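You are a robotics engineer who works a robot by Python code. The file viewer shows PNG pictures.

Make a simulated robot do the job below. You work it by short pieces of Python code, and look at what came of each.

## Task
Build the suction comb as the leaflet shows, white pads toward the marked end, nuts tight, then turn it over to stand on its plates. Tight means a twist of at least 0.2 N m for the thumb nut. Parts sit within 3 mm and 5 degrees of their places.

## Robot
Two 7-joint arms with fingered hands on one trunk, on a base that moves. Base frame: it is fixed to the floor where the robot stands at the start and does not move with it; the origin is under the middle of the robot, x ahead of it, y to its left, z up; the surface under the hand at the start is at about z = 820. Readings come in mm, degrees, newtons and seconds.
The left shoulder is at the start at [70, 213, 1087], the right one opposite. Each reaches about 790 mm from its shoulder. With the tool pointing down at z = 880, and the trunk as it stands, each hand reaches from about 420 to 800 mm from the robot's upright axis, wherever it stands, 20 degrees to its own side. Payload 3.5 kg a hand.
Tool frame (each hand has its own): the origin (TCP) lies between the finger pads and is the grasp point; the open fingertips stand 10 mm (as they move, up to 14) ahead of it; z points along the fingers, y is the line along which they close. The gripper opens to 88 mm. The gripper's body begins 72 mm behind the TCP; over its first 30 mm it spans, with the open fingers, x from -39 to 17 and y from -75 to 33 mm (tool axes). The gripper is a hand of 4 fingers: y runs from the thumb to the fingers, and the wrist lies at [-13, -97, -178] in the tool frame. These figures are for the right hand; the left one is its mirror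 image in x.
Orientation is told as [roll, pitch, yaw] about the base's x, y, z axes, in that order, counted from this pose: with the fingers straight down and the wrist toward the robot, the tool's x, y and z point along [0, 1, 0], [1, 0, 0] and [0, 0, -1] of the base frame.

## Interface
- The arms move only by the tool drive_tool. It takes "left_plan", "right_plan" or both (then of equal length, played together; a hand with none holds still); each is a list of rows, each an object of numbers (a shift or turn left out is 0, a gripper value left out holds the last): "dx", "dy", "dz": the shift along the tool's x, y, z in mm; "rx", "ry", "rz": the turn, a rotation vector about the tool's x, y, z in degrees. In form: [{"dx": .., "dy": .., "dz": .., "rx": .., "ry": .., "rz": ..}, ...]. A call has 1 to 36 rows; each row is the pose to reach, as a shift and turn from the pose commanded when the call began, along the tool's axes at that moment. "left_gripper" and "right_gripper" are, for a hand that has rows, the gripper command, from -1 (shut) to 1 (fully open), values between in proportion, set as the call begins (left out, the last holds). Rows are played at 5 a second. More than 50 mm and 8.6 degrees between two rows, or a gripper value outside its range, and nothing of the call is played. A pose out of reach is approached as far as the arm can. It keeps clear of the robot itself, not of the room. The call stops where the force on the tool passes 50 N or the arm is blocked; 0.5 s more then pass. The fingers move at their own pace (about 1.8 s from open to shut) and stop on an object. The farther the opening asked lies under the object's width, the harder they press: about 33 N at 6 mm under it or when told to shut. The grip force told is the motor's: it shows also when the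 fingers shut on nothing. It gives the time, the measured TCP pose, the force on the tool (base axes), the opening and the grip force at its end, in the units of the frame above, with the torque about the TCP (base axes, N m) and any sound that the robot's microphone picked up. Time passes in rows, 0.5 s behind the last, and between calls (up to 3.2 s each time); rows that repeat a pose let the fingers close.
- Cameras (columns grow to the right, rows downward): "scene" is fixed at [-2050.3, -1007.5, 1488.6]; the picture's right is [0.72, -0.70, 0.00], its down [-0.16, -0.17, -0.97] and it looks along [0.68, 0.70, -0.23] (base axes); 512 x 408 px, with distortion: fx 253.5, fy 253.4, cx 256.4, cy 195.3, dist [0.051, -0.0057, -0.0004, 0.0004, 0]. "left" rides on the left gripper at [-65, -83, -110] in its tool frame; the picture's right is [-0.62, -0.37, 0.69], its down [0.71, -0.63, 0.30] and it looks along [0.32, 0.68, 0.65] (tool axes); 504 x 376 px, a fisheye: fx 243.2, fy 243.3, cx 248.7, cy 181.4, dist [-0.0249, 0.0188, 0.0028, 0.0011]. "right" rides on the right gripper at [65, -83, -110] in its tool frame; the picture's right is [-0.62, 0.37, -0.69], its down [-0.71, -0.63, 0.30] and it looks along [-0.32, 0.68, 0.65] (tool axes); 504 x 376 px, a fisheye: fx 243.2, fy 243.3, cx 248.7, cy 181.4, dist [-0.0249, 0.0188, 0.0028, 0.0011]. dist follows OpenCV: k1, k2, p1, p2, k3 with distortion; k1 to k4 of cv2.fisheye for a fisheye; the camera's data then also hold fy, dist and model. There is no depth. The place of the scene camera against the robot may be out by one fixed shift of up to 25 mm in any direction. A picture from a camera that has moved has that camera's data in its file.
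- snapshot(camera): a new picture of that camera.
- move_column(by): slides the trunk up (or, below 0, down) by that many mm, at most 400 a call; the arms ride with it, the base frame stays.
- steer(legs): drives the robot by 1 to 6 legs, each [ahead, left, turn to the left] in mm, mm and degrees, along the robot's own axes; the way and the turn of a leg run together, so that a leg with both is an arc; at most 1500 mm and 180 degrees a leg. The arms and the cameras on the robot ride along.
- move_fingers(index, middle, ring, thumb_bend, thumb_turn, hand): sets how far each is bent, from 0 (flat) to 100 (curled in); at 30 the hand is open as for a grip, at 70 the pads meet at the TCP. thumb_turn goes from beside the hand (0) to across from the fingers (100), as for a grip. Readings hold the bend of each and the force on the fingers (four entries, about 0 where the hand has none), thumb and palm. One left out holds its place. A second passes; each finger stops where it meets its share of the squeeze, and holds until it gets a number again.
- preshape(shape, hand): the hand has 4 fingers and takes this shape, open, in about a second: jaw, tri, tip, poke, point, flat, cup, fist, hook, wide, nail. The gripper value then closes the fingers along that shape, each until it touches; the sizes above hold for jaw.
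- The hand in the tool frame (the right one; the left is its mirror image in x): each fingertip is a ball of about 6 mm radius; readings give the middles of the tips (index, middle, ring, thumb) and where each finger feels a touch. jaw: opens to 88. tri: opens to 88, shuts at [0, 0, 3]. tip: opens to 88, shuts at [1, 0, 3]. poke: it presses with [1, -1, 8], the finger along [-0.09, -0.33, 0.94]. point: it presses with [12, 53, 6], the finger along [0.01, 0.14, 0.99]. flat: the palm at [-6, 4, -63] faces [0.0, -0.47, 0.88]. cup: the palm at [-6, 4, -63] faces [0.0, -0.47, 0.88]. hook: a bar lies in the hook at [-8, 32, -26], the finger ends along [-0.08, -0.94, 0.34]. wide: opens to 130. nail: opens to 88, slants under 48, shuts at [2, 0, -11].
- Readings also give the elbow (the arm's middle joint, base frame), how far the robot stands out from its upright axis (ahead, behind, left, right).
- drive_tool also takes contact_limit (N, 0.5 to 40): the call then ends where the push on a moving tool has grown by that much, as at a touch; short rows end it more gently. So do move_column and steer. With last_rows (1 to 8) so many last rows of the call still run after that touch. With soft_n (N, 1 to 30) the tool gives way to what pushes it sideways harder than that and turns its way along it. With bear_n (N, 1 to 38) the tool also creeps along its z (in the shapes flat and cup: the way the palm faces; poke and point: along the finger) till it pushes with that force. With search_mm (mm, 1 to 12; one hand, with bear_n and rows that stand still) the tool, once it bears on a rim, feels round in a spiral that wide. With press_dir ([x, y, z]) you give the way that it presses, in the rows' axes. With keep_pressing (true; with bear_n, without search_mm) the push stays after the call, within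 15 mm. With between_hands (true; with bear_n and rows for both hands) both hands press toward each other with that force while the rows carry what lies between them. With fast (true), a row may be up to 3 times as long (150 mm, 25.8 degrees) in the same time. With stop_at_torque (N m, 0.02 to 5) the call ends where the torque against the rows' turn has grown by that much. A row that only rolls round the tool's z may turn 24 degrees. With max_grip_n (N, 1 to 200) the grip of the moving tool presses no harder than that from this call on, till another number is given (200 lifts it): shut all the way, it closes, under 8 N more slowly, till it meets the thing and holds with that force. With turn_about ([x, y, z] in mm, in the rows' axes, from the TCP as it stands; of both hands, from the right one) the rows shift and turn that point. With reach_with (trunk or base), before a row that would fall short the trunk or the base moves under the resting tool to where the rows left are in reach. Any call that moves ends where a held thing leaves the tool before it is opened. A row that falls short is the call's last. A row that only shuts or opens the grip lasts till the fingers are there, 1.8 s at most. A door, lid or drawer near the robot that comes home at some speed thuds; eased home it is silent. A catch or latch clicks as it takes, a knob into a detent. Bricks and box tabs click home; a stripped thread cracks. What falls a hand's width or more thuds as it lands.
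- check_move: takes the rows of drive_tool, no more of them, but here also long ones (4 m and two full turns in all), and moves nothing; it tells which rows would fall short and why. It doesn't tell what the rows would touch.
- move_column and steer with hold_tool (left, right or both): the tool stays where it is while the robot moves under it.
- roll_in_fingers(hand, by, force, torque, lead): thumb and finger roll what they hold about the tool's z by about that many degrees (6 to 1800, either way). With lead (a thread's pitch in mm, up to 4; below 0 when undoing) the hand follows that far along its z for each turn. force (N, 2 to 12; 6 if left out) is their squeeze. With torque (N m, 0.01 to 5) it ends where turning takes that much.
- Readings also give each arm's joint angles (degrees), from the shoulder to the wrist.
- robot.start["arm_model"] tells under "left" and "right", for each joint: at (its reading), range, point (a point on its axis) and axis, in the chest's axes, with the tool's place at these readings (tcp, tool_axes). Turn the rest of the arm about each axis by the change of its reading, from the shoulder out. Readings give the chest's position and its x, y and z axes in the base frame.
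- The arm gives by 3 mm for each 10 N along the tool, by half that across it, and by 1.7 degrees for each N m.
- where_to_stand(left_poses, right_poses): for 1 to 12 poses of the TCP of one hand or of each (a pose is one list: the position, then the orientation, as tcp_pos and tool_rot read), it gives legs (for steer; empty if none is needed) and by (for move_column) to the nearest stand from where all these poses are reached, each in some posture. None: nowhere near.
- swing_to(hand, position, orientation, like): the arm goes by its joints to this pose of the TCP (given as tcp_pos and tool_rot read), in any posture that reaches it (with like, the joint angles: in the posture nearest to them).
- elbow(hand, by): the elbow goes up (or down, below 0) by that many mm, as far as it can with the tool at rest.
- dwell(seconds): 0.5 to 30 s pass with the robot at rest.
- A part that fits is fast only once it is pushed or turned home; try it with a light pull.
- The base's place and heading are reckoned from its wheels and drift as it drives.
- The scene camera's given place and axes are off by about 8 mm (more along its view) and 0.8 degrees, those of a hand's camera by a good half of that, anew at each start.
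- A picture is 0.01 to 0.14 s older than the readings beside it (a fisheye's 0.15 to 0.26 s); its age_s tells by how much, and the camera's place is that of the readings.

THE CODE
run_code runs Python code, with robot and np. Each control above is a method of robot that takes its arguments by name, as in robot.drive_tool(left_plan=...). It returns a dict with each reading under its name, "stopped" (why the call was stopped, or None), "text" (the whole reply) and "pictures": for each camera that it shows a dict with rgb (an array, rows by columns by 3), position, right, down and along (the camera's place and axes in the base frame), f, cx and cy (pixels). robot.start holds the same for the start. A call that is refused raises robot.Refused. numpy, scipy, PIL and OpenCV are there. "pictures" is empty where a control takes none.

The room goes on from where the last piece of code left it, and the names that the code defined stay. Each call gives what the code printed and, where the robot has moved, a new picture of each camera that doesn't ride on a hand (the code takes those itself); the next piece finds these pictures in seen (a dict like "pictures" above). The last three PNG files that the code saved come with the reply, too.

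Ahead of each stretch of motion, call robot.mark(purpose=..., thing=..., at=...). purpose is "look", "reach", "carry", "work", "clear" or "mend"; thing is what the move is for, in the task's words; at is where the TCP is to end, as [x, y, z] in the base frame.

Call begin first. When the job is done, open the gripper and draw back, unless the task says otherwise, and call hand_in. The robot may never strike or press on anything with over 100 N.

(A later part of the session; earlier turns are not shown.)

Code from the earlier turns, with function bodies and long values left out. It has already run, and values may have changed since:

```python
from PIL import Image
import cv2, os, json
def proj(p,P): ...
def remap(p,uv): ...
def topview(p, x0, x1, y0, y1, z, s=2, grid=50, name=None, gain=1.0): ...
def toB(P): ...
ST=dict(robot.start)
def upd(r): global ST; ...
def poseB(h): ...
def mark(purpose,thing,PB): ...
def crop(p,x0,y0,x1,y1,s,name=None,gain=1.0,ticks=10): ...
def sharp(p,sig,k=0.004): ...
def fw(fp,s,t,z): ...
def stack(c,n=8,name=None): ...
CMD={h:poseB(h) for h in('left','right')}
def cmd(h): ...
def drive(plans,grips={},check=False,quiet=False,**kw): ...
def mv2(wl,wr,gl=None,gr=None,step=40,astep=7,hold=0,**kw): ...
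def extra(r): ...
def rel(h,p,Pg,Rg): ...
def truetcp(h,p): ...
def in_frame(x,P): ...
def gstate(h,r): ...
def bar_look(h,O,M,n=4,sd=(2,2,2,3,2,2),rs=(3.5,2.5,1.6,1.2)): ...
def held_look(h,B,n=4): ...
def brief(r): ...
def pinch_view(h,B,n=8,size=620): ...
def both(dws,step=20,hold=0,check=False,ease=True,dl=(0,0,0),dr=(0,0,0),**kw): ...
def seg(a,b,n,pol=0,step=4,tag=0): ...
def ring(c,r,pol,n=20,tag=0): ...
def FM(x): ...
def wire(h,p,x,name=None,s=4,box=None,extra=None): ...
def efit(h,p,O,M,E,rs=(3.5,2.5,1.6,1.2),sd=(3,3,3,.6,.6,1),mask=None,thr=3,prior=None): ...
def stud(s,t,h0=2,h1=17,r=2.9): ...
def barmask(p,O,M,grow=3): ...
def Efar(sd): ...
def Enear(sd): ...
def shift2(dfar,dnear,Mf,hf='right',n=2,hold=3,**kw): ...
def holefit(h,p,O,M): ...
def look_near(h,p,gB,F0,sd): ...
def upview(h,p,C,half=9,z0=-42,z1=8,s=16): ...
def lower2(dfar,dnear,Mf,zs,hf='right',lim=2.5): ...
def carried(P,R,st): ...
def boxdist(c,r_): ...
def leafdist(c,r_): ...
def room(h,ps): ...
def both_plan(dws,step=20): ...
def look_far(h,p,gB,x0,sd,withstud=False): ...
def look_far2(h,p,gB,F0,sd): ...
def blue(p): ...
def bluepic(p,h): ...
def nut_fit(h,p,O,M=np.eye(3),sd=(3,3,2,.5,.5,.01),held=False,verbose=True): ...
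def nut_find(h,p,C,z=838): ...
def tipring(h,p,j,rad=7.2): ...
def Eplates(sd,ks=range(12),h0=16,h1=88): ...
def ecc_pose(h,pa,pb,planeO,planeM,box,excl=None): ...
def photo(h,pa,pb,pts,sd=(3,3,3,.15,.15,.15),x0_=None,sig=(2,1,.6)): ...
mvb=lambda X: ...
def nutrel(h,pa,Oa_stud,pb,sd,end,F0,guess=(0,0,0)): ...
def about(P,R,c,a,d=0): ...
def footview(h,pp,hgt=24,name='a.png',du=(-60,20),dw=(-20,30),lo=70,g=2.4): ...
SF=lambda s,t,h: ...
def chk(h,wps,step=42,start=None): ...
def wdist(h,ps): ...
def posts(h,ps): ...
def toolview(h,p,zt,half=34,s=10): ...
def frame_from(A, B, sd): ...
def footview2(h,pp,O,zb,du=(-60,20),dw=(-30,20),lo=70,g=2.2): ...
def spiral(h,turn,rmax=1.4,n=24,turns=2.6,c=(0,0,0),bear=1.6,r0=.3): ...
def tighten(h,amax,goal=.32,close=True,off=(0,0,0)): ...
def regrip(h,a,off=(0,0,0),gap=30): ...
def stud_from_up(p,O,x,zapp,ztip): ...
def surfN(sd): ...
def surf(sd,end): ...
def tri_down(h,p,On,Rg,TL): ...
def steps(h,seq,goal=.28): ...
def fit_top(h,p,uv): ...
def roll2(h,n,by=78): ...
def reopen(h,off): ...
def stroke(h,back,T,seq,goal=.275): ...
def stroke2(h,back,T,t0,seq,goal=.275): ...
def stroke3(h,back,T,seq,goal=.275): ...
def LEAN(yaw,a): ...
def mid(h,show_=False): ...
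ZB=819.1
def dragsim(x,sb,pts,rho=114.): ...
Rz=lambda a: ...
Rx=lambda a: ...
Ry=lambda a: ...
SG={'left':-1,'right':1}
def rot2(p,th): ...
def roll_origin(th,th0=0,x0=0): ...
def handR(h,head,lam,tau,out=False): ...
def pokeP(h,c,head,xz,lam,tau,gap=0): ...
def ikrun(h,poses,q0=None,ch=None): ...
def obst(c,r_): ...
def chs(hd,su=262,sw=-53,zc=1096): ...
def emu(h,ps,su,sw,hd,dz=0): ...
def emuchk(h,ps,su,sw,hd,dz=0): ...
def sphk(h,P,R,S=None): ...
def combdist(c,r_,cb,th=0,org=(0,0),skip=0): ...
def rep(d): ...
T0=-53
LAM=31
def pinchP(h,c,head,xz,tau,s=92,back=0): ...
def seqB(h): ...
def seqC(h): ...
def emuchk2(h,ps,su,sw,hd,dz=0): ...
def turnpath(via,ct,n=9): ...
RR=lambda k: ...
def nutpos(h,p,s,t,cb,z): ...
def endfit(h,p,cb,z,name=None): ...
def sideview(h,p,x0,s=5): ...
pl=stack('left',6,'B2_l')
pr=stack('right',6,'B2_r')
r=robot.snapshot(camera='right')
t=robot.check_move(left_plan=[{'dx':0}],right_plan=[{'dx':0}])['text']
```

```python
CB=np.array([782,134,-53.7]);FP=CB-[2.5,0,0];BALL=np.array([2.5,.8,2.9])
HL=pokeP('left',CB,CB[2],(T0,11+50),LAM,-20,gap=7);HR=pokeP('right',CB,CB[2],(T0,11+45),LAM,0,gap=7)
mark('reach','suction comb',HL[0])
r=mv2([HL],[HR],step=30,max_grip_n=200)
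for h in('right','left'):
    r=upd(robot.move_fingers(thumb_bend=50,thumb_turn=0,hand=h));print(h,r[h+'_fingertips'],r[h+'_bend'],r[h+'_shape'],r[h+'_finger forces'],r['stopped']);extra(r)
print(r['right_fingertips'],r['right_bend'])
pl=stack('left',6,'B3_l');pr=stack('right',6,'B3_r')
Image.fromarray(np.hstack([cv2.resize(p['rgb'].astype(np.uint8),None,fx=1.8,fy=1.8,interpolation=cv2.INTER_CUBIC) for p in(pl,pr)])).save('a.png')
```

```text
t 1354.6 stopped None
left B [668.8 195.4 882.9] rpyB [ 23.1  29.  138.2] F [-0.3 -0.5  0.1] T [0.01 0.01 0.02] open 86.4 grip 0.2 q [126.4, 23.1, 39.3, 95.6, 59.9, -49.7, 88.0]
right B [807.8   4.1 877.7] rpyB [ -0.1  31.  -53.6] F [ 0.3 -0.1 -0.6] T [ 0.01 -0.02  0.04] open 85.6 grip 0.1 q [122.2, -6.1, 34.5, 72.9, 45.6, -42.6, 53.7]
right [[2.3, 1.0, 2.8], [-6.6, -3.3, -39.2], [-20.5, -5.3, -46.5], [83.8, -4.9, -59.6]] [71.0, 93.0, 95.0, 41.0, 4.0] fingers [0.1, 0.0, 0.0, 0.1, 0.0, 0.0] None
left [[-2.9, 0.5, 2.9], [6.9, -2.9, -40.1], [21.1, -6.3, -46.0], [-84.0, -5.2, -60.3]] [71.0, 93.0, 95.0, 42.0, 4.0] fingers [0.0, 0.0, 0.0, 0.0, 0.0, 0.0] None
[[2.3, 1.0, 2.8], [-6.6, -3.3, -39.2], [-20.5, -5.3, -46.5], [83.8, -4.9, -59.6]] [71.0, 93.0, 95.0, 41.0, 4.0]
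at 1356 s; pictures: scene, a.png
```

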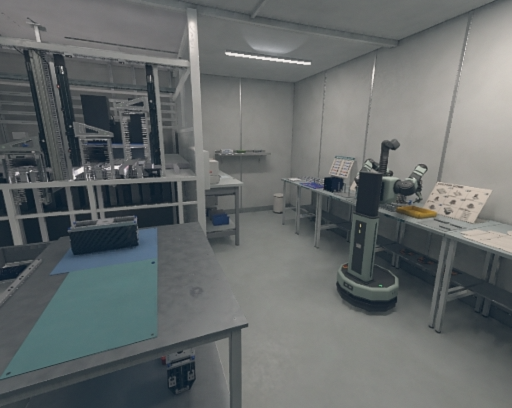

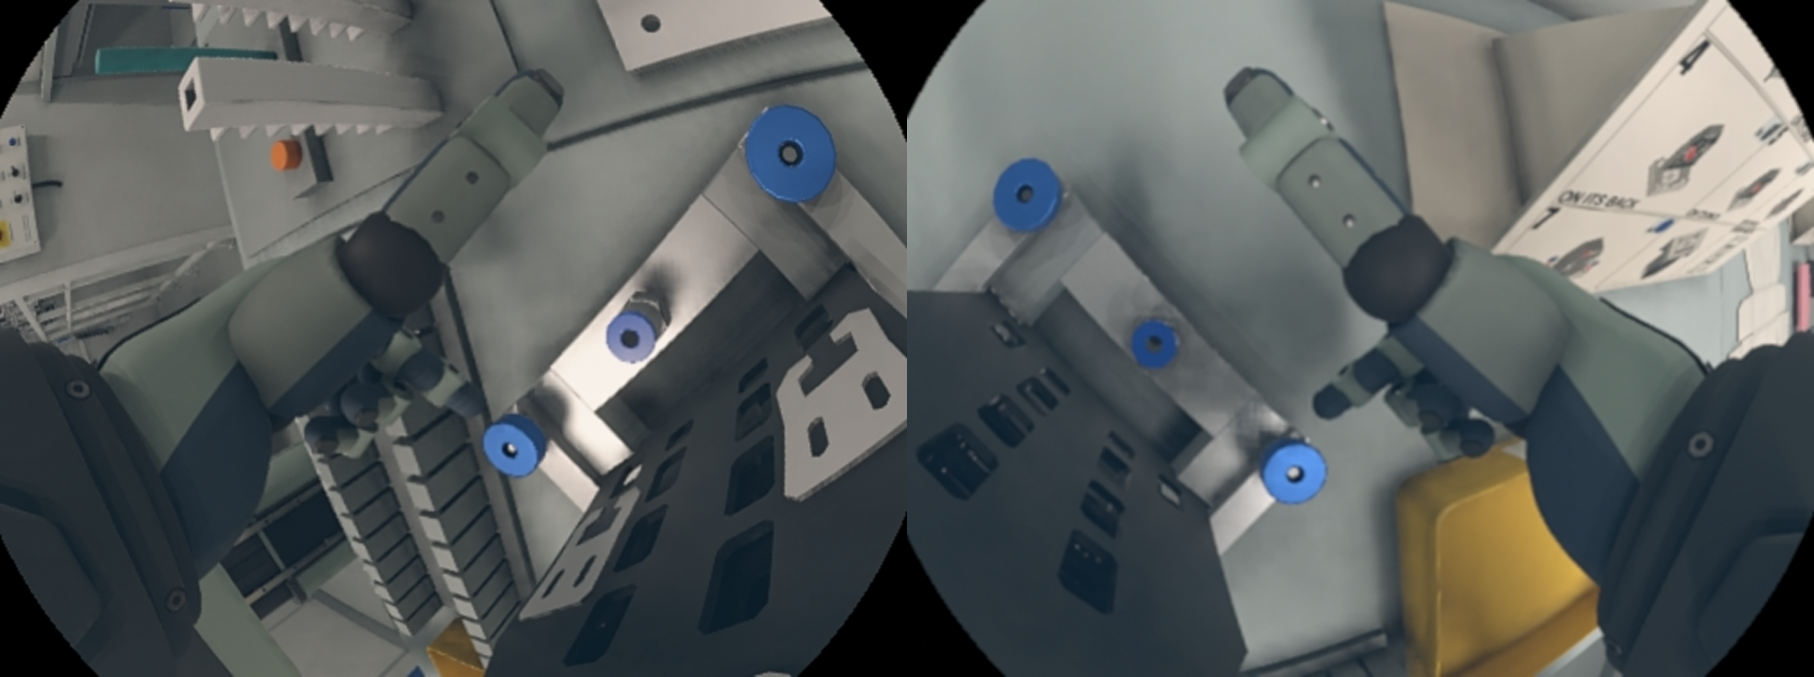

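```python
SPK=np.array([(2.5,.8,2.9,6),(2,8,-11,7.5),(3,20,-29,9),(6,22,-60,12),(-9,16,-19,8),(-23,16,-21,8),(-23,26,-40,9),(-10,24,-58,11),(-25,24,-58,11),(-28,10,-72,11),(-28,-25,-95,11),
 (-8,-2,-21,8),(-22,-2,-27,8),(45,-32,-68,11),(72,-20,-65,8),(84,-5,-60,6),(-10,-20,-85,36),(-12,-60,-125,40),(-13,-97,-178,46),(70,-93,-120,26),(35,-75,-120,16)],float)
cl_=endfit('left',pl,CB,862);cr_=endfit('right',pr,CB,865)
tg={}
for h,c_,p in(('left',cl_,pl),('right',cr_,pr)):
    Pg,Rg=pokeP(h,c_,CB[2],(T0,10),LAM,-20 if h=='left' else 0,gap=4);Pc,Rc=rel(h,p,Pg,Rg);print(h,Pg.round(1),Pc.round(1))
    P_=(Pg+Pc)/2;P_[2]=Pg[2];tg[h]=(P_,Rg)
    c,r_=sphk(h,P_,Rg);print(rep({**obst(c[1:]-[3,-3,0],r_[1:]),**combdist(c,r_,CB,skip=1)}))
mark('reach','suction comb',tg['left'][0])
r=mv2([tg['left']],[tg['right']],step=14,hold=2,contact_limit=6)
for h in tg: gstate(h,r)
pl=stack('left',6,'B4_l');pr=stack('right',6,'B4_r')
Image.fromarray(np.hstack([cv2.resize(p['rgb'].astype(np.uint8),None,fx=1.8,fy=1.8,interpolation=cv2.INTER_CUBIC) for p in(pl,pr)])).save('a.png')
```

```text
nut [668.  164.  862.4] tilt [0.5 0.1] {0: (18, -0.46), 1: (28, 0.0), 2: (21, -0.03)}
nut [786.2 251.3 864.9] tilt [0.3 0.1] {0: (23, -0.77), 1: (28, 0.01), 2: (20, 0.03)}
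left span 146.9 centre [780.6 135.3] head -53.56 pic tcp [668.3 195.4 884.5] cmd [668.4 196.3 883.2]
nut [778.2  18.8 864.9] tilt [-0.   0.1] {0: (17, -0.62), 1: (28, 0.07), 2: (21, -0.06)}
nut [894.6 104.9 867.7] tilt [-0.2 -0.1] {0: (24, -0.37), 1: (28, 0.01), 2: (20, 0.04)}
right span 144.8 centre [782.8 134.2] head -53.51 pic tcp [806.5   6.4 879.6] cmd [807.6   5.1 877.9]
left [668.2 196.4 832.7] [668.4 197.3 831.3]
{'teeth': 7, 'rbase': 15, 'wplate': 28, 'bench': 10, 'stack': 19, 'frame': 17, 'nut': 20, 'fit': 22}
right [806.7   8.1 832. ] [807.9   6.8 830.3]
{'leaf': 24, 'bench': 11, 'stack': 17, 'frame': 13, 'nut': 17, 'fit': 34}
t 1359.2 stopped None
left B [667.4 196.9 832.5] rpyB [ 23.1  29.  138.3] F [-0.1 -0.5 -0.4] T [-0.   -0.02 -0.04] open 88.6 grip 0.1 q [119.6, 23.4, 38.8, 94.8, 56.0, -43.9, 89.4]
right B [806.1   5.9 833.2] rpyB [ -0.1  31.  -53.6] F [-0.6 -0.4 -0.9] T [ 0.01  0.01 -0.01] open 88.6 grip 0.1 q [116.3, -6.9, 33.6, 71.4, 43.8, -38.3, 54.8]
   > left_mean force: [-0.48, 0.05, -0.05]
   > right_mean force: [0.06, 0.03, 0.33]
None 0.1 [0.0, 0.0, 0.1, 0.1, 0.0, 0.1] touch None tips [[-2.9, 0.5, 2.9], [6.9, -2.9, -40.1], [21.1, -6.3, -46.0], [-84.0, -5.2, -60.3]] [-0.48, 0.05, -0.05] [-0.   -0.02 -0.04] 1359.2
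None 0.1 [0.0, 0.1, 0.1, 0.1, 0.0, 0.1] touch None tips [[2.3, 1.0, 2.8], [-6.6, -3.3, -39.2], [-20.5, -5.3, -46.5], [83.8, -4.9, -59.6]] [0.06, 0.03, 0.33] [ 0.01  0.01 -0.01] 1359.2
at 1359 s; pictures: scene, a.png
```

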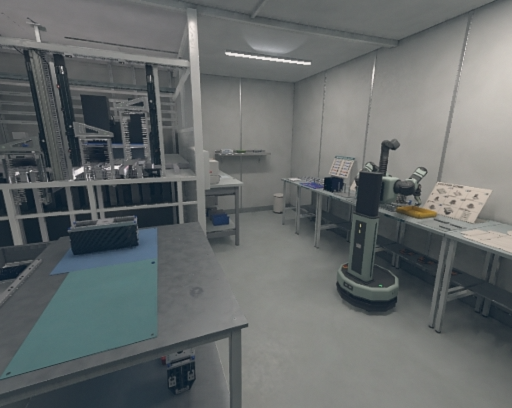

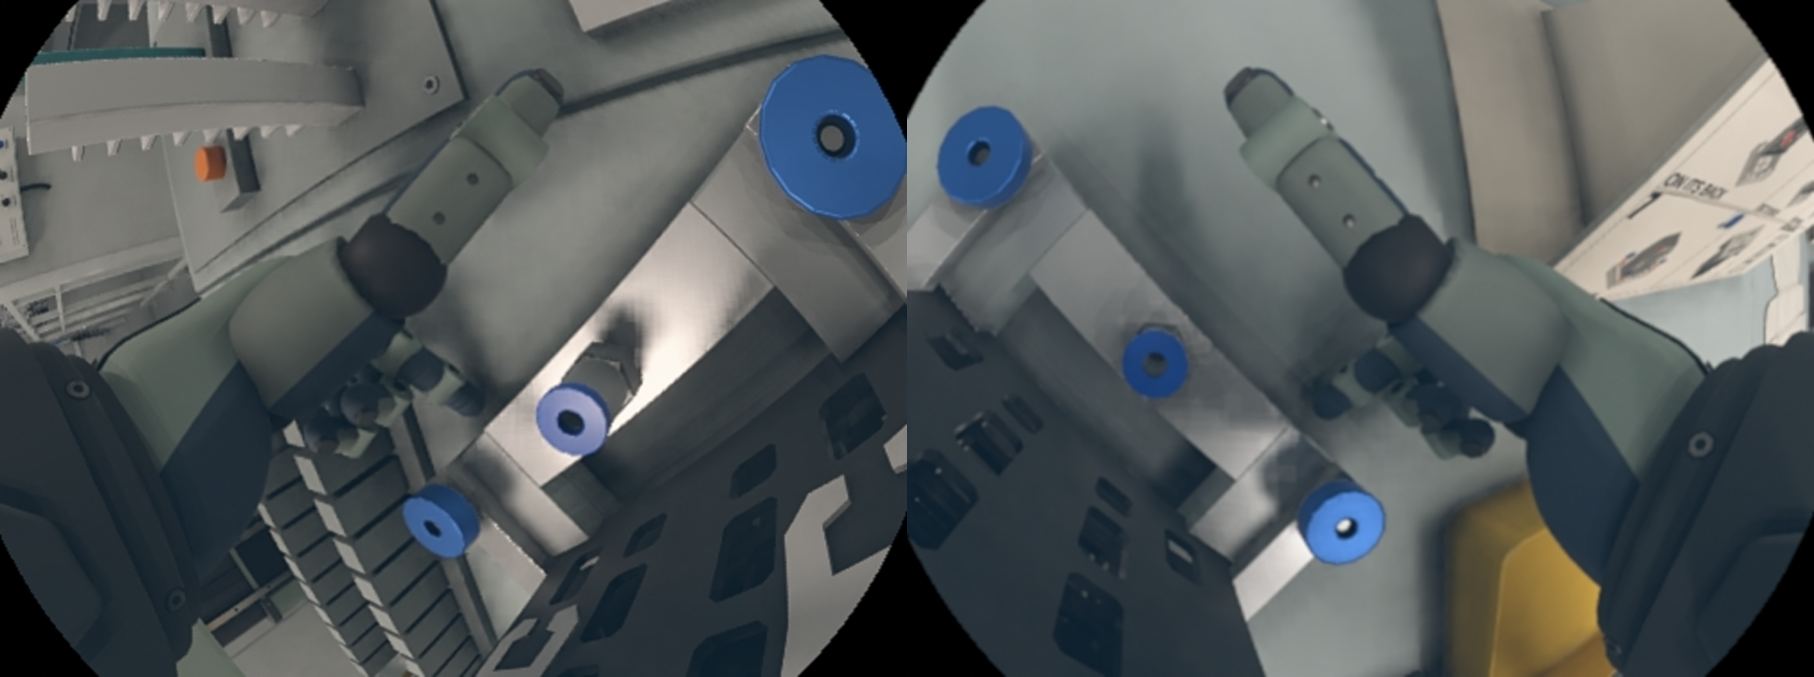

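```python
def tipon(h,p,cb,z):
    o=[]
    for t in(-73,73):
        O0=nut_find(h,p,fw(cb,SG[h]*90,t,0),z);O_,M_,pts=nut_fit(h,p,O0,sd=(3,3,3,.5,.5,.01),verbose=False);o.append(O_)
    a,b=o;P,R=truetcp(h,p);B=P+R@np.array(ST[h+'_fingertips'][0]);d=b-a;hd=np.degrees(np.arctan2(d[1],d[0]))-90;q=in_frame([a[0],a[1],hd,a[2]],B)+[SG[h]*90,-73,44]
    print(h,'nuts',a.round(1),b.round(1),'span',np.linalg.norm(d).round(1),'head',round(hd,1),'ball s,t,h',q.round(1),'ball z',round(B[2]-ZB,1))
tipon('left',pl,CB,862);tipon('right',pr,CB,865)
```

```text
left nuts [669.9 165.  863.2] [786.5 251.1 863.9] span 145.0 head -53.6 ball s,t,h [-114.7  -54.4    9.5] ball z 9.6
right nuts [777.3  17.9 864. ] [894.1 104.2 866.5] span 145.3 head -53.5 ball s,t,h [114.8 -53.4   9.9] ball z 10.8
at 1359 s; pictures: none, as the robot has not moved
```

```python
def tips(r):
    for h in('left','right'):
        P,R=poseB(h);print(h,'ball',(P+R@np.array(r[h+'_fingertips'][0])).round(1),'tip',r[h+'_fingertips'][0],'ff',r[h+'_finger forces'],'touch',r.get(h+'_touch'),'meanF',toB(r[h+'_mean force']).round(1) if h+'_mean force' in r else None)
S0={h:cmd(h) for h in CMD}
mark('work','suction comb',cmd('left')[0])
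r=drive({h:[cmd(h)]*8 for h in CMD},bear_n=16,between_hands=True);tips(r)
for h in CMD: print((poseB(h)[0]-S0[h][0]).round(1))
```

```text
t 1361.2 stopped None
left B [678.1 187.5 835.5] rpyB [ 22.8  28.1 138.1] F [-7.5 15.7  9.5] T [ 0.14  0.05 -0.06] open 91.4 grip 10.6 q [118.7, 19.9, 39.3, 91.2, 56.7, -46.1, 89.7]
right B [798.2  20.5 836.4] rpyB [  0.3  30.3 -53.9] F [ 7.1 -9.1  4.6] T [-0.11 -0.05  0.01] open 91.5 grip 6.1 q [116.8, -8.5, 34.9, 71.8, 44.9, -37.9, 56.9]
   > left_mean force: [-0.81, 10.57, 5.1]
   > left_touch: [[-1.8, 7.6, 7.3], -, -, -]
   > right_mean force: [1.9, -7.32, 3.27]
   > right_touch: [[0.7, 5.2, 6.1], -, -, -]
left ball [673.5 189.9 827.3] tip [-0.7, 8.2, 5.0] ff [21.1, 0.1, 0.0, 0.1, 0.0, 0.0] touch [[-1.8, 7.6, 7.3], None, None, None] meanF [-4.8  9.5  5.1]
right ball [801.3  17.3 828. ] tip [0.6, 8.0, 5.0] ff [12.1, 0.1, 0.0, 0.0, 0.0, 0.0] touch [[0.7, 5.2, 6.1], None, None, None] meanF [ 4.5 -6.1  3.3]
[10.  -9.3  2.9]
[-8.8 13.5  4.1]
at 1361 s; pictures: scene
```

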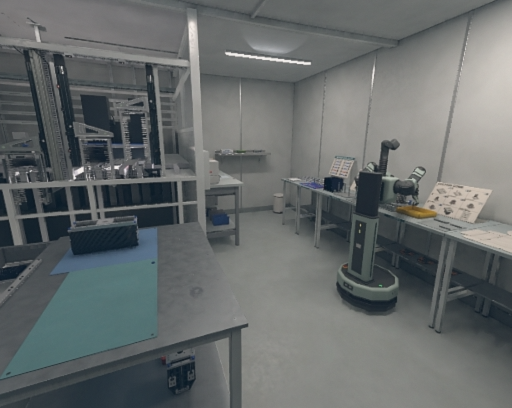

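```python
pl5=stack('left',6,'B5_l');pr5=stack('right',6,'B5_r')
ims=[crop(sharp(p,s_),x0,160,x0+130,290,6,gain=1.5,ticks=0) for p,s_,x0 in((pl5,.45,160),(pr5,.7,205))]
Image.fromarray(np.hstack(ims)).save('a.png')
Image.fromarray(np.hstack([sideview('right',pr5,-8),sideview('left',pl5,-8)])).save('b.png')
tipon('left',pl5,CB,862);tipon('right',pr5,CB,865);print(ST['left_bend'],ST['right_bend'])
```

```text
left nuts [670.2 165.2 862.6] [787.  251.8 863.9] span 145.4 head -53.4 ball s,t,h [-106.8  -56.1    8. ] ball z 7.6
right nuts [777.3  17.2 864.5] [894.  104.2 867.2] span 145.6 head -53.3 ball s,t,h [103.8 -54.1   8.4] ball z 9.8
[63.0, 93.0, 95.0, 41.0, 4.0] [63.0, 93.0, 95.0, 41.0, 4.0]
at 1361 s; pictures: a.png, b.png
```

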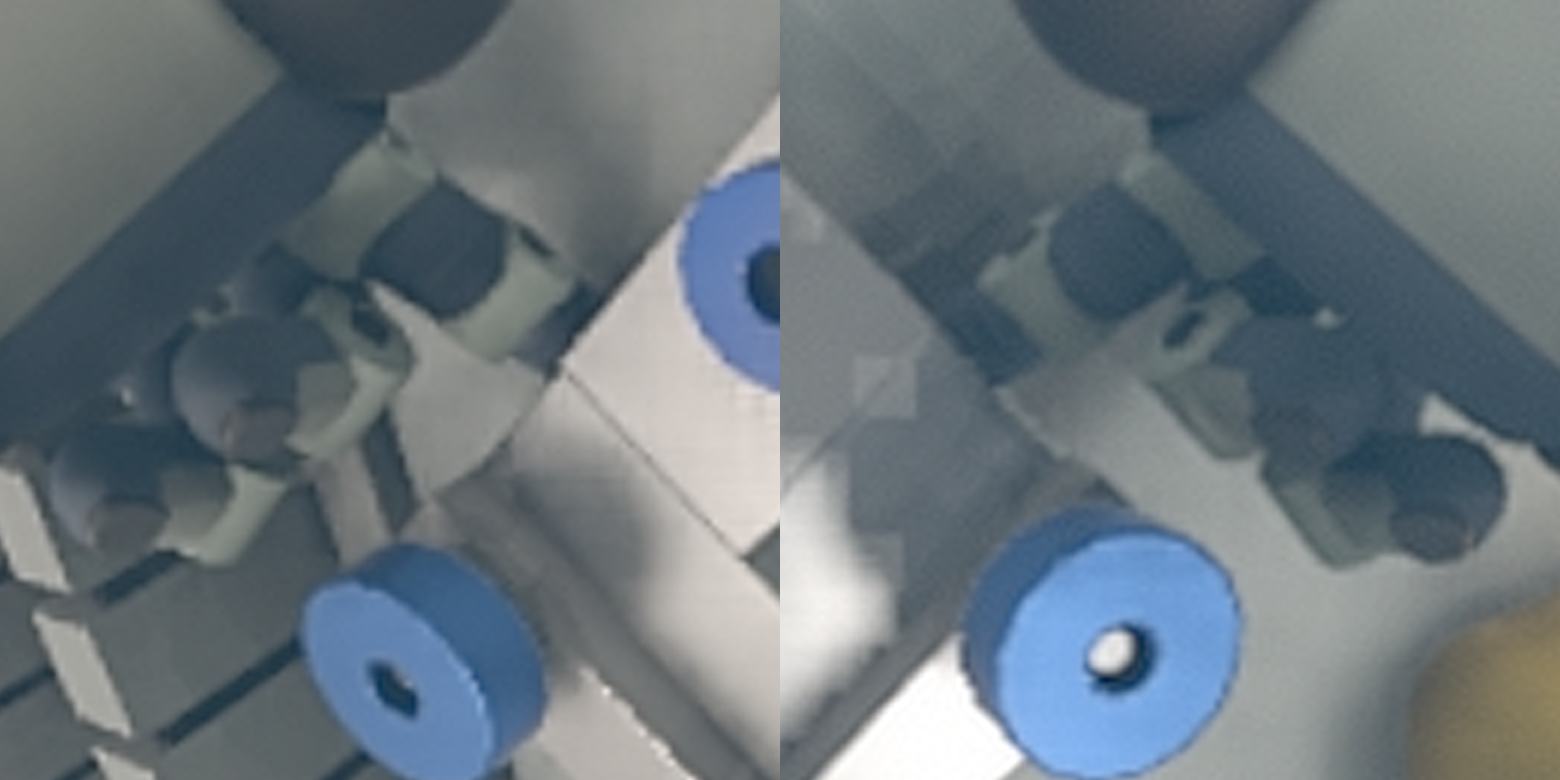

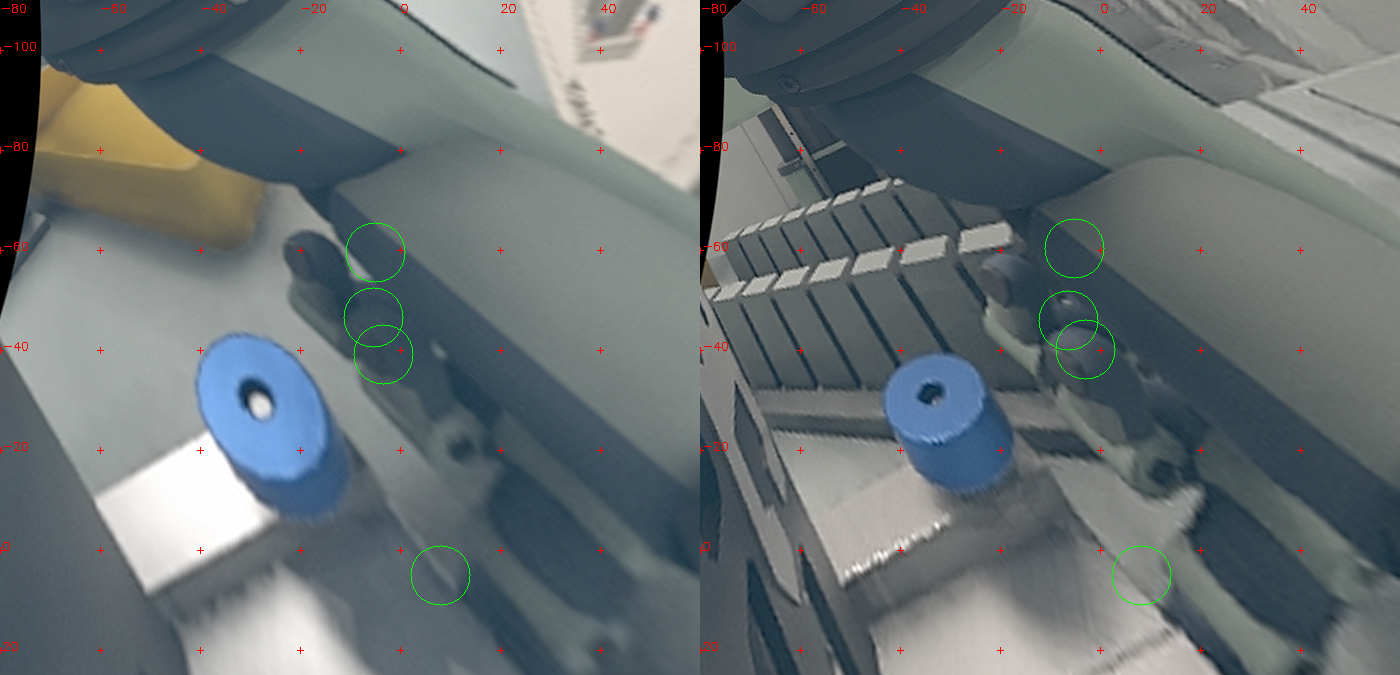

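```python
def tipsnow():
    t=robot.check_move(left_plan=[{'dx':0}],right_plan=[{'dx':0}])['text'];o={}
    for h in('left','right'):
        ln=[l for l in t.split('\n') if l.startswith(h+' fingertips')][0];o[h]=toB(np.array(eval(ln.split(': ')[1])))
    return o
o=tipsnow()
for h,p in(('left',pl5),('right',pr5)):
    P,R=truetcp(h,p);print(h,'pic tcp',P.round(1),'last reading',poseB(h)[0].round(1),'index at commanded pose',o[h][0].round(1),'rel',((o[h]-P)@R).round(1).tolist())
print(r['text'])
```

```text
left pic tcp [678.4 186.4 834.8] last reading [678.1 187.5 835.5] index at commanded pose [676.4 182.3 824. ] rel [[0.1, 4.0, 11.1], [8.2, -6.9, -34.6], [21.5, -9.8, -40.8], [-82.8, -10.0, -53.7]]
right pic tcp [797.6  20.7 837.2] last reading [798.2  20.5 836.4] index at commanded pose [797.2  22.2 825. ] rel [[0.5, 4.9, 11.3], [-7.7, -5.2, -32.6], [-21.5, -7.7, -40.5], [83.9, -6.8, -53.2]]
time_s: 1361.2
left_tcp_pos: [698.5, -83.8, 835.5]
left_tool_rot: [22.8, 28.1, 115.8]
left_wrist_force: [-1.0, 17.4, 9.5]
left_mean force: [-0.81, 10.57, 5.1]
left_torque: [0.15, -0.01, -0.06]
left_opening: 91.4
left_finger_force: 10.6
left_shape: fingers
left_bend: [63.0, 93.0, 95.0, 41.0, 4.0]
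left_finger forces: [21.1, 0.1, 0.0, 0.1, 0.0, 0.0]
left_fingertips: [[-0.7, 8.2, 5.0], [6.9, -2.9, -40.1], [21.1, -6.3, -46.0], [-84.0, -5.2, -60.3]]
left_touch: [[-1.8, 7.6, 7.3], -, -, -]
left_joint angles: [118.7, 19.9, 39.3, 91.2, 56.7, -46.1, 89.7]
left_elbow: [603.8, 74.1, 1215.3]
right_tcp_pos: [746.3, -283.9, 836.4]
right_tool_rot: [0.3, 30.3, -76.2]
right_wrist_force: [3.1, -11.1, 4.6]
right_mean force: [1.9, -7.32, 3.27]
right_torque: [-0.12, 0.0, 0.01]
right_opening: 91.5
right_finger_force: 6.1
right_shape: fingers
right_bend: [63.0, 93.0, 95.0, 41.0, 4.0]
right_finger forces: [12.1, 0.1, 0.0, 0.0, 0.0, 0.0]
right_fingertips: [[0.6, 8.0, 5.0], [-6.6, -3.3, -39.2], [-20.5, -5.3, -46.5], [83.8, -4.9, -59.6]]
right_touch: [[0.7, 5.2, 6.1], -, -, -]
right_joint angles: [116.8, -8.5, 34.9, 71.8, 44.9, -37.9, 56.9]
right_elbow: [518.7, -369.8, 1208.0]
left joints allow a turn about the tool's z of: [330.0, -120.0]
right joints allow a turn about the tool's z of: [30.0, -170.0]
trunk travel left (down, up): [-660.0, 180.0]
robot x, y, heading: [219.9, -147.1, -12.2]
stands out: [641.0, 265.0, 373.0, 272.0]
chest position: [224.0, -147.2, 1096.5]
chest axes: [[0.9779, -0.2089, -0.0023], [0.2089, 0.9779, -0.0015], [0.0026, 0.001, 1.0]]
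at 1361 s; pictures: scene
```

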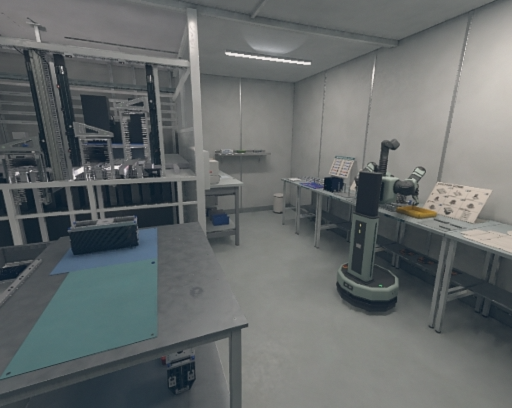

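```python
FJ=np.array([(22,-62),(20,-29),(8,-11),(.8,2.9)],float);KJ=4000.
def finger(Fy,Fz,k=None):
    k=k or KJ;q=np.zeros(3)
    for it in range(200):
        P=FJ.copy()
        for i in range(3):
            a=q[i];M=np.array([[np.cos(a),-np.sin(a)],[np.sin(a),np.cos(a)]]);P[i+1:]=(P[i+1:]-P[i])@M.T+P[i]
        r_=P[3]-P[:3];q+=.3*((r_[:,0]*Fz-r_[:,1]*Fy)/k-q)
    return P
def Fworld(head,h,N,V,T=0):  # force on the finger
    a=np.radians(head);return SG[h]*N*np.array([np.cos(a),np.sin(a),0])+T*np.array([-np.sin(a),np.cos(a),0])+[0,0,V]
def cmdfor(h,B,head,lam,tau,N,V,T=0,ka=2.):
    R=handR(h,head,lam,tau);Fw=Fworld(head,h,N,V,T);f=R.T@Fw;tp=finger(f[1],f[2])[3];tip=np.array([SG[h]*(2.5-.22*min(tp[0],9)),tp[0],tp[1]]);P=B-R@tip
    return (P-Fw/ka,R),(P,R),tip
def cmdtrue():
    o=tipsnow();out={}
    for h in o:
        P,R=poseB(h);R=CMD[h][1];out[h]=(o[h]-np.array(ST[h+'_fingertips'])@R.T).mean(0)
    return out
for h in('left','right'):
    R=poseB(h)[1];f=R.T@toB(ST[h+'_wrist_force']);print(h,f.round(1),finger(f[1],f[2])[3].round(1),ST[h+'_fingertips'][0])
print(cmdtrue())
for lam in(31,42,50,56):
    for N,V in((16,6),(17,-1),(20,-6.7),(24,-6.7)):
        c,m,tip=cmdfor('right',np.zeros(3),-90,lam,0,N,V);sl_,cl2=np.sin(np.radians(lam)),np.cos(np.radians(lam));face=-tip[1]*cl2+tip[2]*sl_+3
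        print(lam,N,V,'tip',tip.round(1),'cmd',c[0].round(1),'knuckle room',round(face-max(8*cl2-30*sl_,-8*cl2-12*sl_),1))
```

```text
left [  0.    9.7 -17.3] [8.5 5.1] [-0.7, 8.2, 5.0]
right [ 0.4  7.6 -9.8] [8.2 5.1] [0.6, 8.0, 5.0]
{'left': array([680.67967305, 180.09950084, 832.36885502]), 'right': array([794.11992427,  24.62107989, 832.95833156])}
31 16 6 tip [ 0.5 13.1  6.2] cmd [-0.5 16.1  9.1] knuckle room 3.5
31 17 -1 tip [ 0.5 24.2  7.3] cmd [-0.5 25.5 19.2] knuckle room -5.4
31 20 -6.7 tip [ 0.5 33.9  6.6] cmd [-0.5 35.7 26.5] knuckle room -14.1
31 24 -6.7 tip [ 0.5 40.1  5.4] cmd [-0.5 43.6 28.6] knuckle room -20.0
42 16 6 tip [1.3 5.3 4.2] cmd [-1.3  9.1  3.7] knuckle room 15.9
42 17 -1 tip [ 0.5 20.2  7.1] cmd [-0.5 18.8 19.3] knuckle room 6.7
42 20 -6.7 tip [ 0.5 32.6  6.7] cmd [-0.5 29.7 30.2] knuckle room -2.8
42 24 -6.7 tip [ 0.5 39.   5.6] cmd [-0.5 37.2 33.6] knuckle room -8.3
50 16 6 tip [ 2.6 -0.6  2. ] cmd [-2.6  6.1 -2.1] knuckle room 19.3
50 17 -1 tip [ 0.5 16.1  6.7] cmd [-0.5 13.7 17.1] knuckle room 12.1
50 20 -6.7 tip [ 0.5 30.5  7. ] cmd [-0.5 24.3 31.2] knuckle room 3.1
50 24 -6.7 tip [ 0.5 36.8  6.1] cmd [-0.5 31.  35.5] knuckle room -1.7
56 16 6 tip [ 3.5 -4.7  0.1] cmd [-3.5  5.3 -6.9] knuckle room 20.1
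56 17 -1 tip [ 0.5 12.3  6. ] cmd [-0.5 10.4 14.1] knuckle room 15.5
56 20 -6.7 tip [ 0.5 28.   7.1] cmd [-0.5 19.8 30.6] knuckle room 7.7
56 24 -6.7 tip [ 0.5 34.1  6.5] cmd [-0.5 25.6 35.2] knuckle room 3.8
at 1361 s; pictures: scene
```

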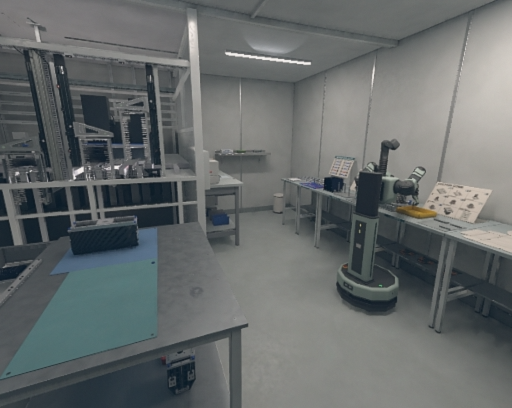

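```python
SB=105.2;TB={'left':-55.5,'right':-54};HB=8.5;SH=np.array([3,-3,0.])
def handspheres(h,P,R,f):
    S=SPK.copy();J=finger(f[1],f[2]);S[0,1:3]=J[3];S[1,1:3]=J[2];S[2,1:3]=J[1];return sphk(h,P,R,S)
def state(h,c,th,org,lam,tau,N,V,T=0):
    xz=np.array(org)+rot2((TB[h],HB),th);B=fw(c,SG[h]*SB,xz[0],ZB+xz[1]);cm,me,tip=cmdfor(h,B,c[2],lam,tau,N,V,T)
    cs_,r_=handspheres(h,*me,me[1].T@Fworld(c[2],h,N,V,T));o=obst(cs_[1:]-SH,r_[1:]);o.update(combdist(cs_[3:],r_[3:],c,th,org));return cm,o
C1=np.array([782,134,-53.5])
def turnsched(ks,via,ct):
    pl={'left':[],'right':[]};os_={'left':[],'right':[]};cc=[]
    for k in ks:
        c=(1-k)**2*C1+2*k*(1-k)*np.r_[via,(C1[2]+ct[2])/2]+k*k*ct;cc.append(c)
        for h in pl:
            lam=np.interp(k,[0,.15,1],[31,33,56]) if h=='left' else np.interp(k,[0,.4,1],[31,42,56]);tau=np.interp(k,[0,.3,1],[-20,-20,-6]) if h=='left' else -6*k
            V=np.interp(k,[0,.5,1],[8 if h=='left' else 5,2,0]);cm,o=state(h,c,0,(0,0),lam,tau,16,V);pl[h].append(cm);os_[h].append(o)
    return pl,os_,cc
for via,ct in(((790,165),(778,158,-90)),((800,168),(780,160,-90)),((800,172),(785,160,-90)),((795,172),(775,162,-90))):
    pl_,os_,cc=turnsched(np.linspace(0,1,11),via,np.array(ct,float))
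    print(via,ct,{h:rep({k:min(o[k] for o in os_[h]) for k in os_[h][0]}) for h in os_},'corner w',max(fw(c,-102.5,81,0)[1] for c in cc).round())
print({h:pl_[h][0][0].round(1) for h in pl_})
```

```text
(790, 165) (778, 158, -90) {'left': {'teeth': 20, 'rbase': 25, 'posts': 13, 'wplate': 9, 'handle': 37, 'bench': 5, 'stack': 2, 'frame': 7, 'nut': 3, 'fit': 15}, 'right': {'tray': 13, 'bench': 5, 'stack': -2, 'frame': 2, 'nut': -2, 'fit': 34}} corner w 278.0
(800, 168) (780, 160, -90) {'left': {'teeth': 20, 'rbase': 25, 'posts': 17, 'wplate': 7, 'handle': 34, 'bench': 5, 'stack': 2, 'frame': 7, 'nut': 3, 'fit': 15}, 'right': {'tray': 17, 'bench': 5, 'stack': -2, 'frame': 2, 'nut': -2, 'fit': 34}} corner w 280.0
(800, 172) (785, 160, -90) {'left': {'teeth': 20, 'rbase': 25, 'posts': 17, 'wplate': 2, 'handle': 34, 'bench': 5, 'stack': 2, 'frame': 7, 'nut': 3, 'fit': 15}, 'right': {'tray': 17, 'bench': 5, 'stack': -2, 'frame': 2, 'nut': -2, 'fit': 34}} corner w 282.0
(795, 172) (775, 162, -90) {'left': {'teeth': 20, 'rbase': 25, 'posts': 12, 'wplate': 12, 'handle': 32, 'bench': 5, 'stack': 2, 'frame': 7, 'nut': 3, 'fit': 15}, 'right': {'tray': 18, 'bench': 5, 'stack': -2, 'frame': 2, 'nut': -2, 'fit': 34}} corner w 283.0
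{'left': array([685.6, 176. , 833.4]), 'right': array([790.5,  30.9, 838.2])}
at 1361 s; pictures: none, as the robot has not moved
```

```python
def turnsched(ks,via,ct):
    pl={'left':[],'right':[]};os_={'left':[],'right':[]};cc=[]
    for k in ks:
        c=(1-k)**2*C1+2*k*(1-k)*np.r_[via,(C1[2]+ct[2])/2]+k*k*ct;cc.append(c)
        for h in pl:
            lam=np.interp(k,[0,.12,.5,1],[31,38,48,56]) if h=='left' else np.interp(k,[0,.12,.5,1],[31,40,50,56]);tau=np.interp(k,[0,.15,.8,1],[-20,-20,0,0]) if h=='left' else 0
            V=np.interp(k,[0,.12,.5,1],[8 if h=='left' else 5,3,1,0]);cm,o=state(h,c,0,(0,0),lam,tau,np.interp(k,[0,.2],[14,16]),V);pl[h].append(cm);os_[h].append(o)
    return pl,os_,cc
VIA,CT=(797,170),np.array([778,160,-90.])
pl_,os_,cc=turnsched(np.linspace(0,1,11),VIA,CT)
for h in os_: print(h,rep({k:min(o[k] for o in os_[h][1:]) for k in os_[h][0]}))
ct_=cmdtrue();off={h:ct_[h]-pl_[h][0][0] for h in pl_};print(off)
for h in CMD: CMD[h]=(ct_[h],pl_[h][0][1])
ks=np.array([.01,.03,.06,.1,.15,.21,.28,.35,.42,.47,.5])
pl_,os_,cc=turnsched(ks,VIA,CT)
plan={h:[(P+off[h]*max(0,1-k/.2),R) for k,(P,R) in zip(ks,pl_[h])] for h in pl_}
for h in plan: plan[h]+=[plan[h][-1]]*2
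print(cc[-1])
if drive(plan,check=True):
    mark('carry','suction comb',plan['left'][-1][0])
    r=drive(plan,bear_n=16,between_hands=True);tips(r);PLAN=plan
    pl=stack('left',6,'B6_l');pr=stack('right',6,'B6_r')
    Image.fromarray(np.hstack([cv2.resize(p['rgb'].astype(np.uint8),None,fx=1.8,fy=1.8,interpolation=cv2.INTER_CUBIC) for p in(pl,pr)])).save('a.png')
```

```text
left {'teeth': 24, 'rbase': 29, 'posts': 2, 'wplate': 9, 'handle': 36, 'bench': 5, 'stack': 17, 'frame': 6, 'nut': 5, 'fit': 19}
right {'tray': 13, 'leaf': 43, 'bench': 5, 'stack': 21, 'frame': 2, 'nut': 3, 'fit': 36}
{'left': array([-1.78180872,  1.99747687,  1.23185795]), 'right': array([ 1.45269356, -3.30543404, -2.88855717])}
[788.5  158.5  -71.75]
every row is in reach
t 1364.3 stopped None
left B [704.2 234.5 839.3] rpyB [ 14.   46.1 118.6] F [-7.9 12.7  1. ] T [0.15 0.09 0.01] open 93.0 grip 7.8 q [122.0, 32.6, 33.9, 93.4, 45.0, -37.2, 68.3]
right B [773.4  40.1 841.2] rpyB [  0.3  48.6 -72.4] F [  9.8 -19.2   4.8] T [-0.3  -0.17  0.03] open 93.8 grip 12.0 q [113.3, 7.4, 48.6, 82.4, 41.8, -31.0, 74.5]
   > left_mean force: [-2.57, 13.74, 0.48]
   > left_touch: [[0.1, 11.5, 8.0], -, -, -]
   > right_mean force: [1.6, -22.38, 5.0]
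   > right_touch: [[0.5, 13.4, 7.7], -, -, -]
left ball [700.6 237.6 827.7] tip [0.4, 11.4, 5.1] ff [15.9, 0.0, 0.0, 0.0, 0.1, 0.0] touch [[0.1, 11.5, 8.0], None, None, None] meanF [-7.6 11.7  0.5]
right ball [775.3  35.5 826.5] tip [0.3, 14.3, 6.0] ff [24.1, 0.1, 0.0, 0.0, 0.1, 0.0] touch [[0.5, 13.4, 7.7], None, None, None] meanF [ 10.  -20.1   5. ]
at 1364 s; pictures: scene, a.png
```

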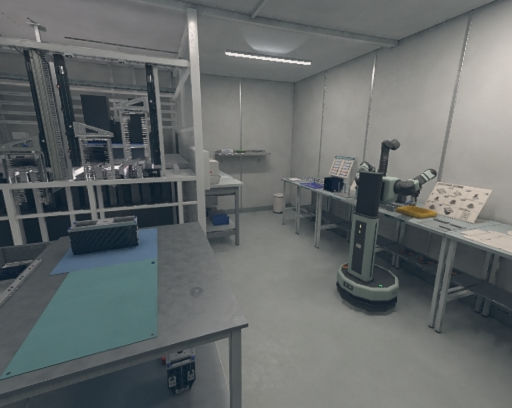

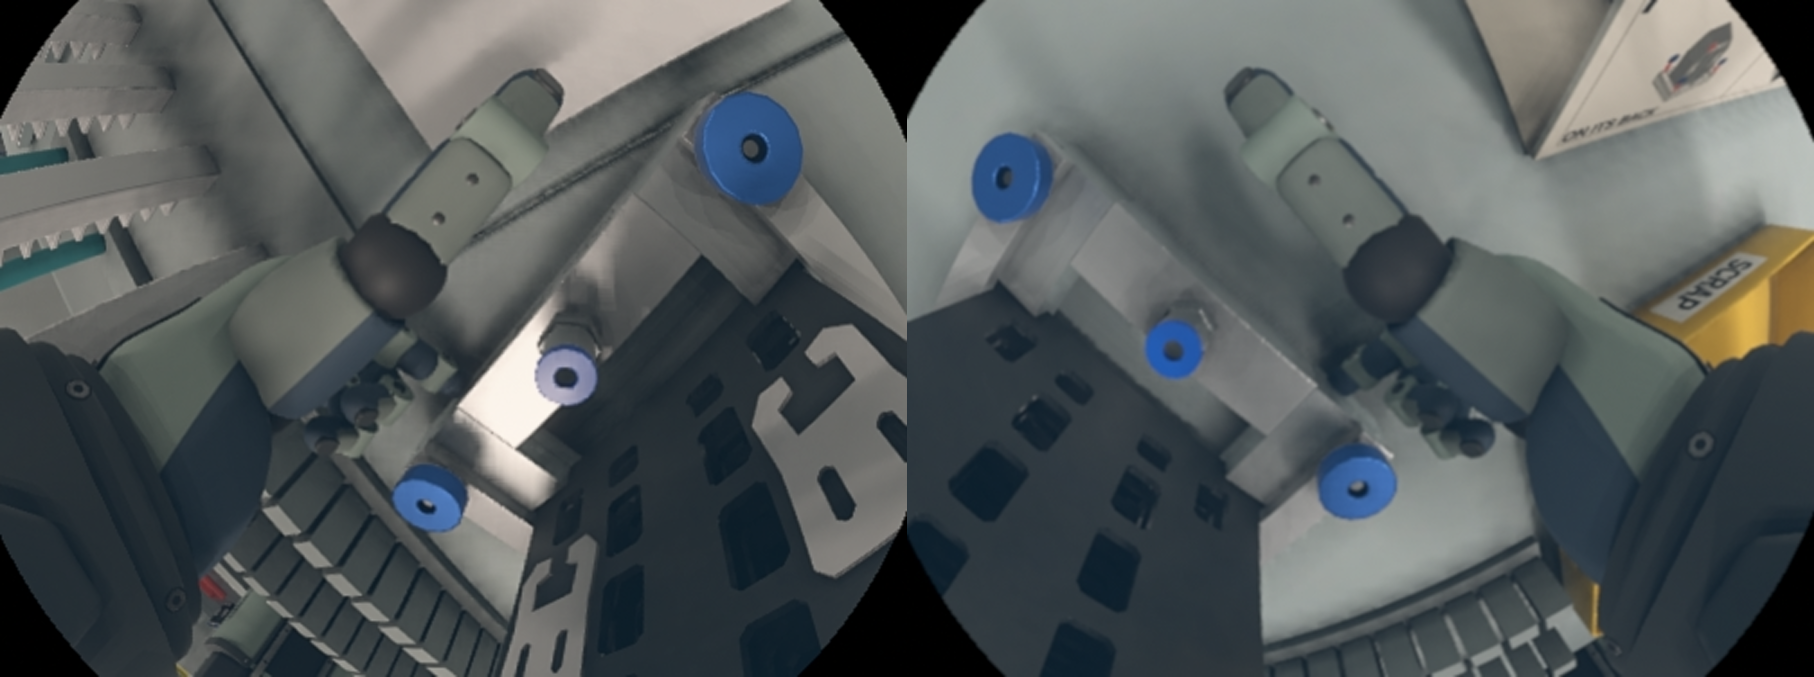

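```python
def balls(): return {h:poseB(h)[0]+poseB(h)[1]@np.array(ST[h+'_fingertips'][0]) for h in CMD}
def comb_from_balls():
    b=balls();d=b['right']-b['left'];hd=np.degrees(np.arctan2(d[1],d[0]));m=(b['left']+b['right'])/2;c=fw([m[0],m[1],hd],0,55,0);return np.array([c[0],c[1],hd])
cb=comb_from_balls();print(cb.round(1))
tipon('left',pl,cb,862);tipon('right',pr,cb,865)
for h in CMD:
    R=poseB(h)[1];f=R.T@toB(ST[h+'_mean force']);print(h,f.round(1),finger(f[1],f[2])[3].round(1),ST[h+'_fingertips'][0])
    c_,r_=handspheres(h,*poseB(h),f);print(rep({**obst(c_[1:]-SH,r_[1:]),**combdist(c_[3:],r_[3:],cb)}))
ct_=cmdtrue();print({h:(ct_[h].round(1),PLAN[h][-1][0].round(1),poseB(h)[0].round(1)) for h in ct_})
Image.fromarray(topview(sharp(pl,.45),560,860,150,450,ZB+4,3,20,gain=1.2)).save('a.png')
```

```text
[789.5 155.6 -69.7]
left nuts [684.6 210.9 863. ] [819.  265.9 864.9] span 145.2 head -67.7 ball s,t,h [-106.9  -47.9    9.5] ball z 9.4
right nuts [753.1  42.9 864.8] [886.8  97.5 865.7] span 144.3 head -67.8 ball s,t,h [103.6 -55.7   5.9] ball z 7.6
left [ 3.5  9.3 -9.8] [11.7  5.9] [0.4, 11.4, 5.1]
{'rbase': 39, 'posts': 8, 'wplate': 32, 'bench': 7, 'stack': 43, 'frame': 12, 'nut': 11, 'fit': 32}
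right [  3.5  10.9 -19.9] [10.1  5.5] [0.3, 14.3, 6.0]
{'tray': 17, 'bench': 10, 'frame': 6, 'nut': 8, 'fit': 43}
{'left': (array([708.7, 230.1, 839.8]), array([707.9, 230.5, 839.9]), array([704.2, 234.5, 839.3])), 'right': (array([766.1,  51.7, 838.3]), array([766.4,  51.5, 839. ]), array([773.4,  40.1, 841.2]))}
at 1364 s; pictures: scene, a.png
```

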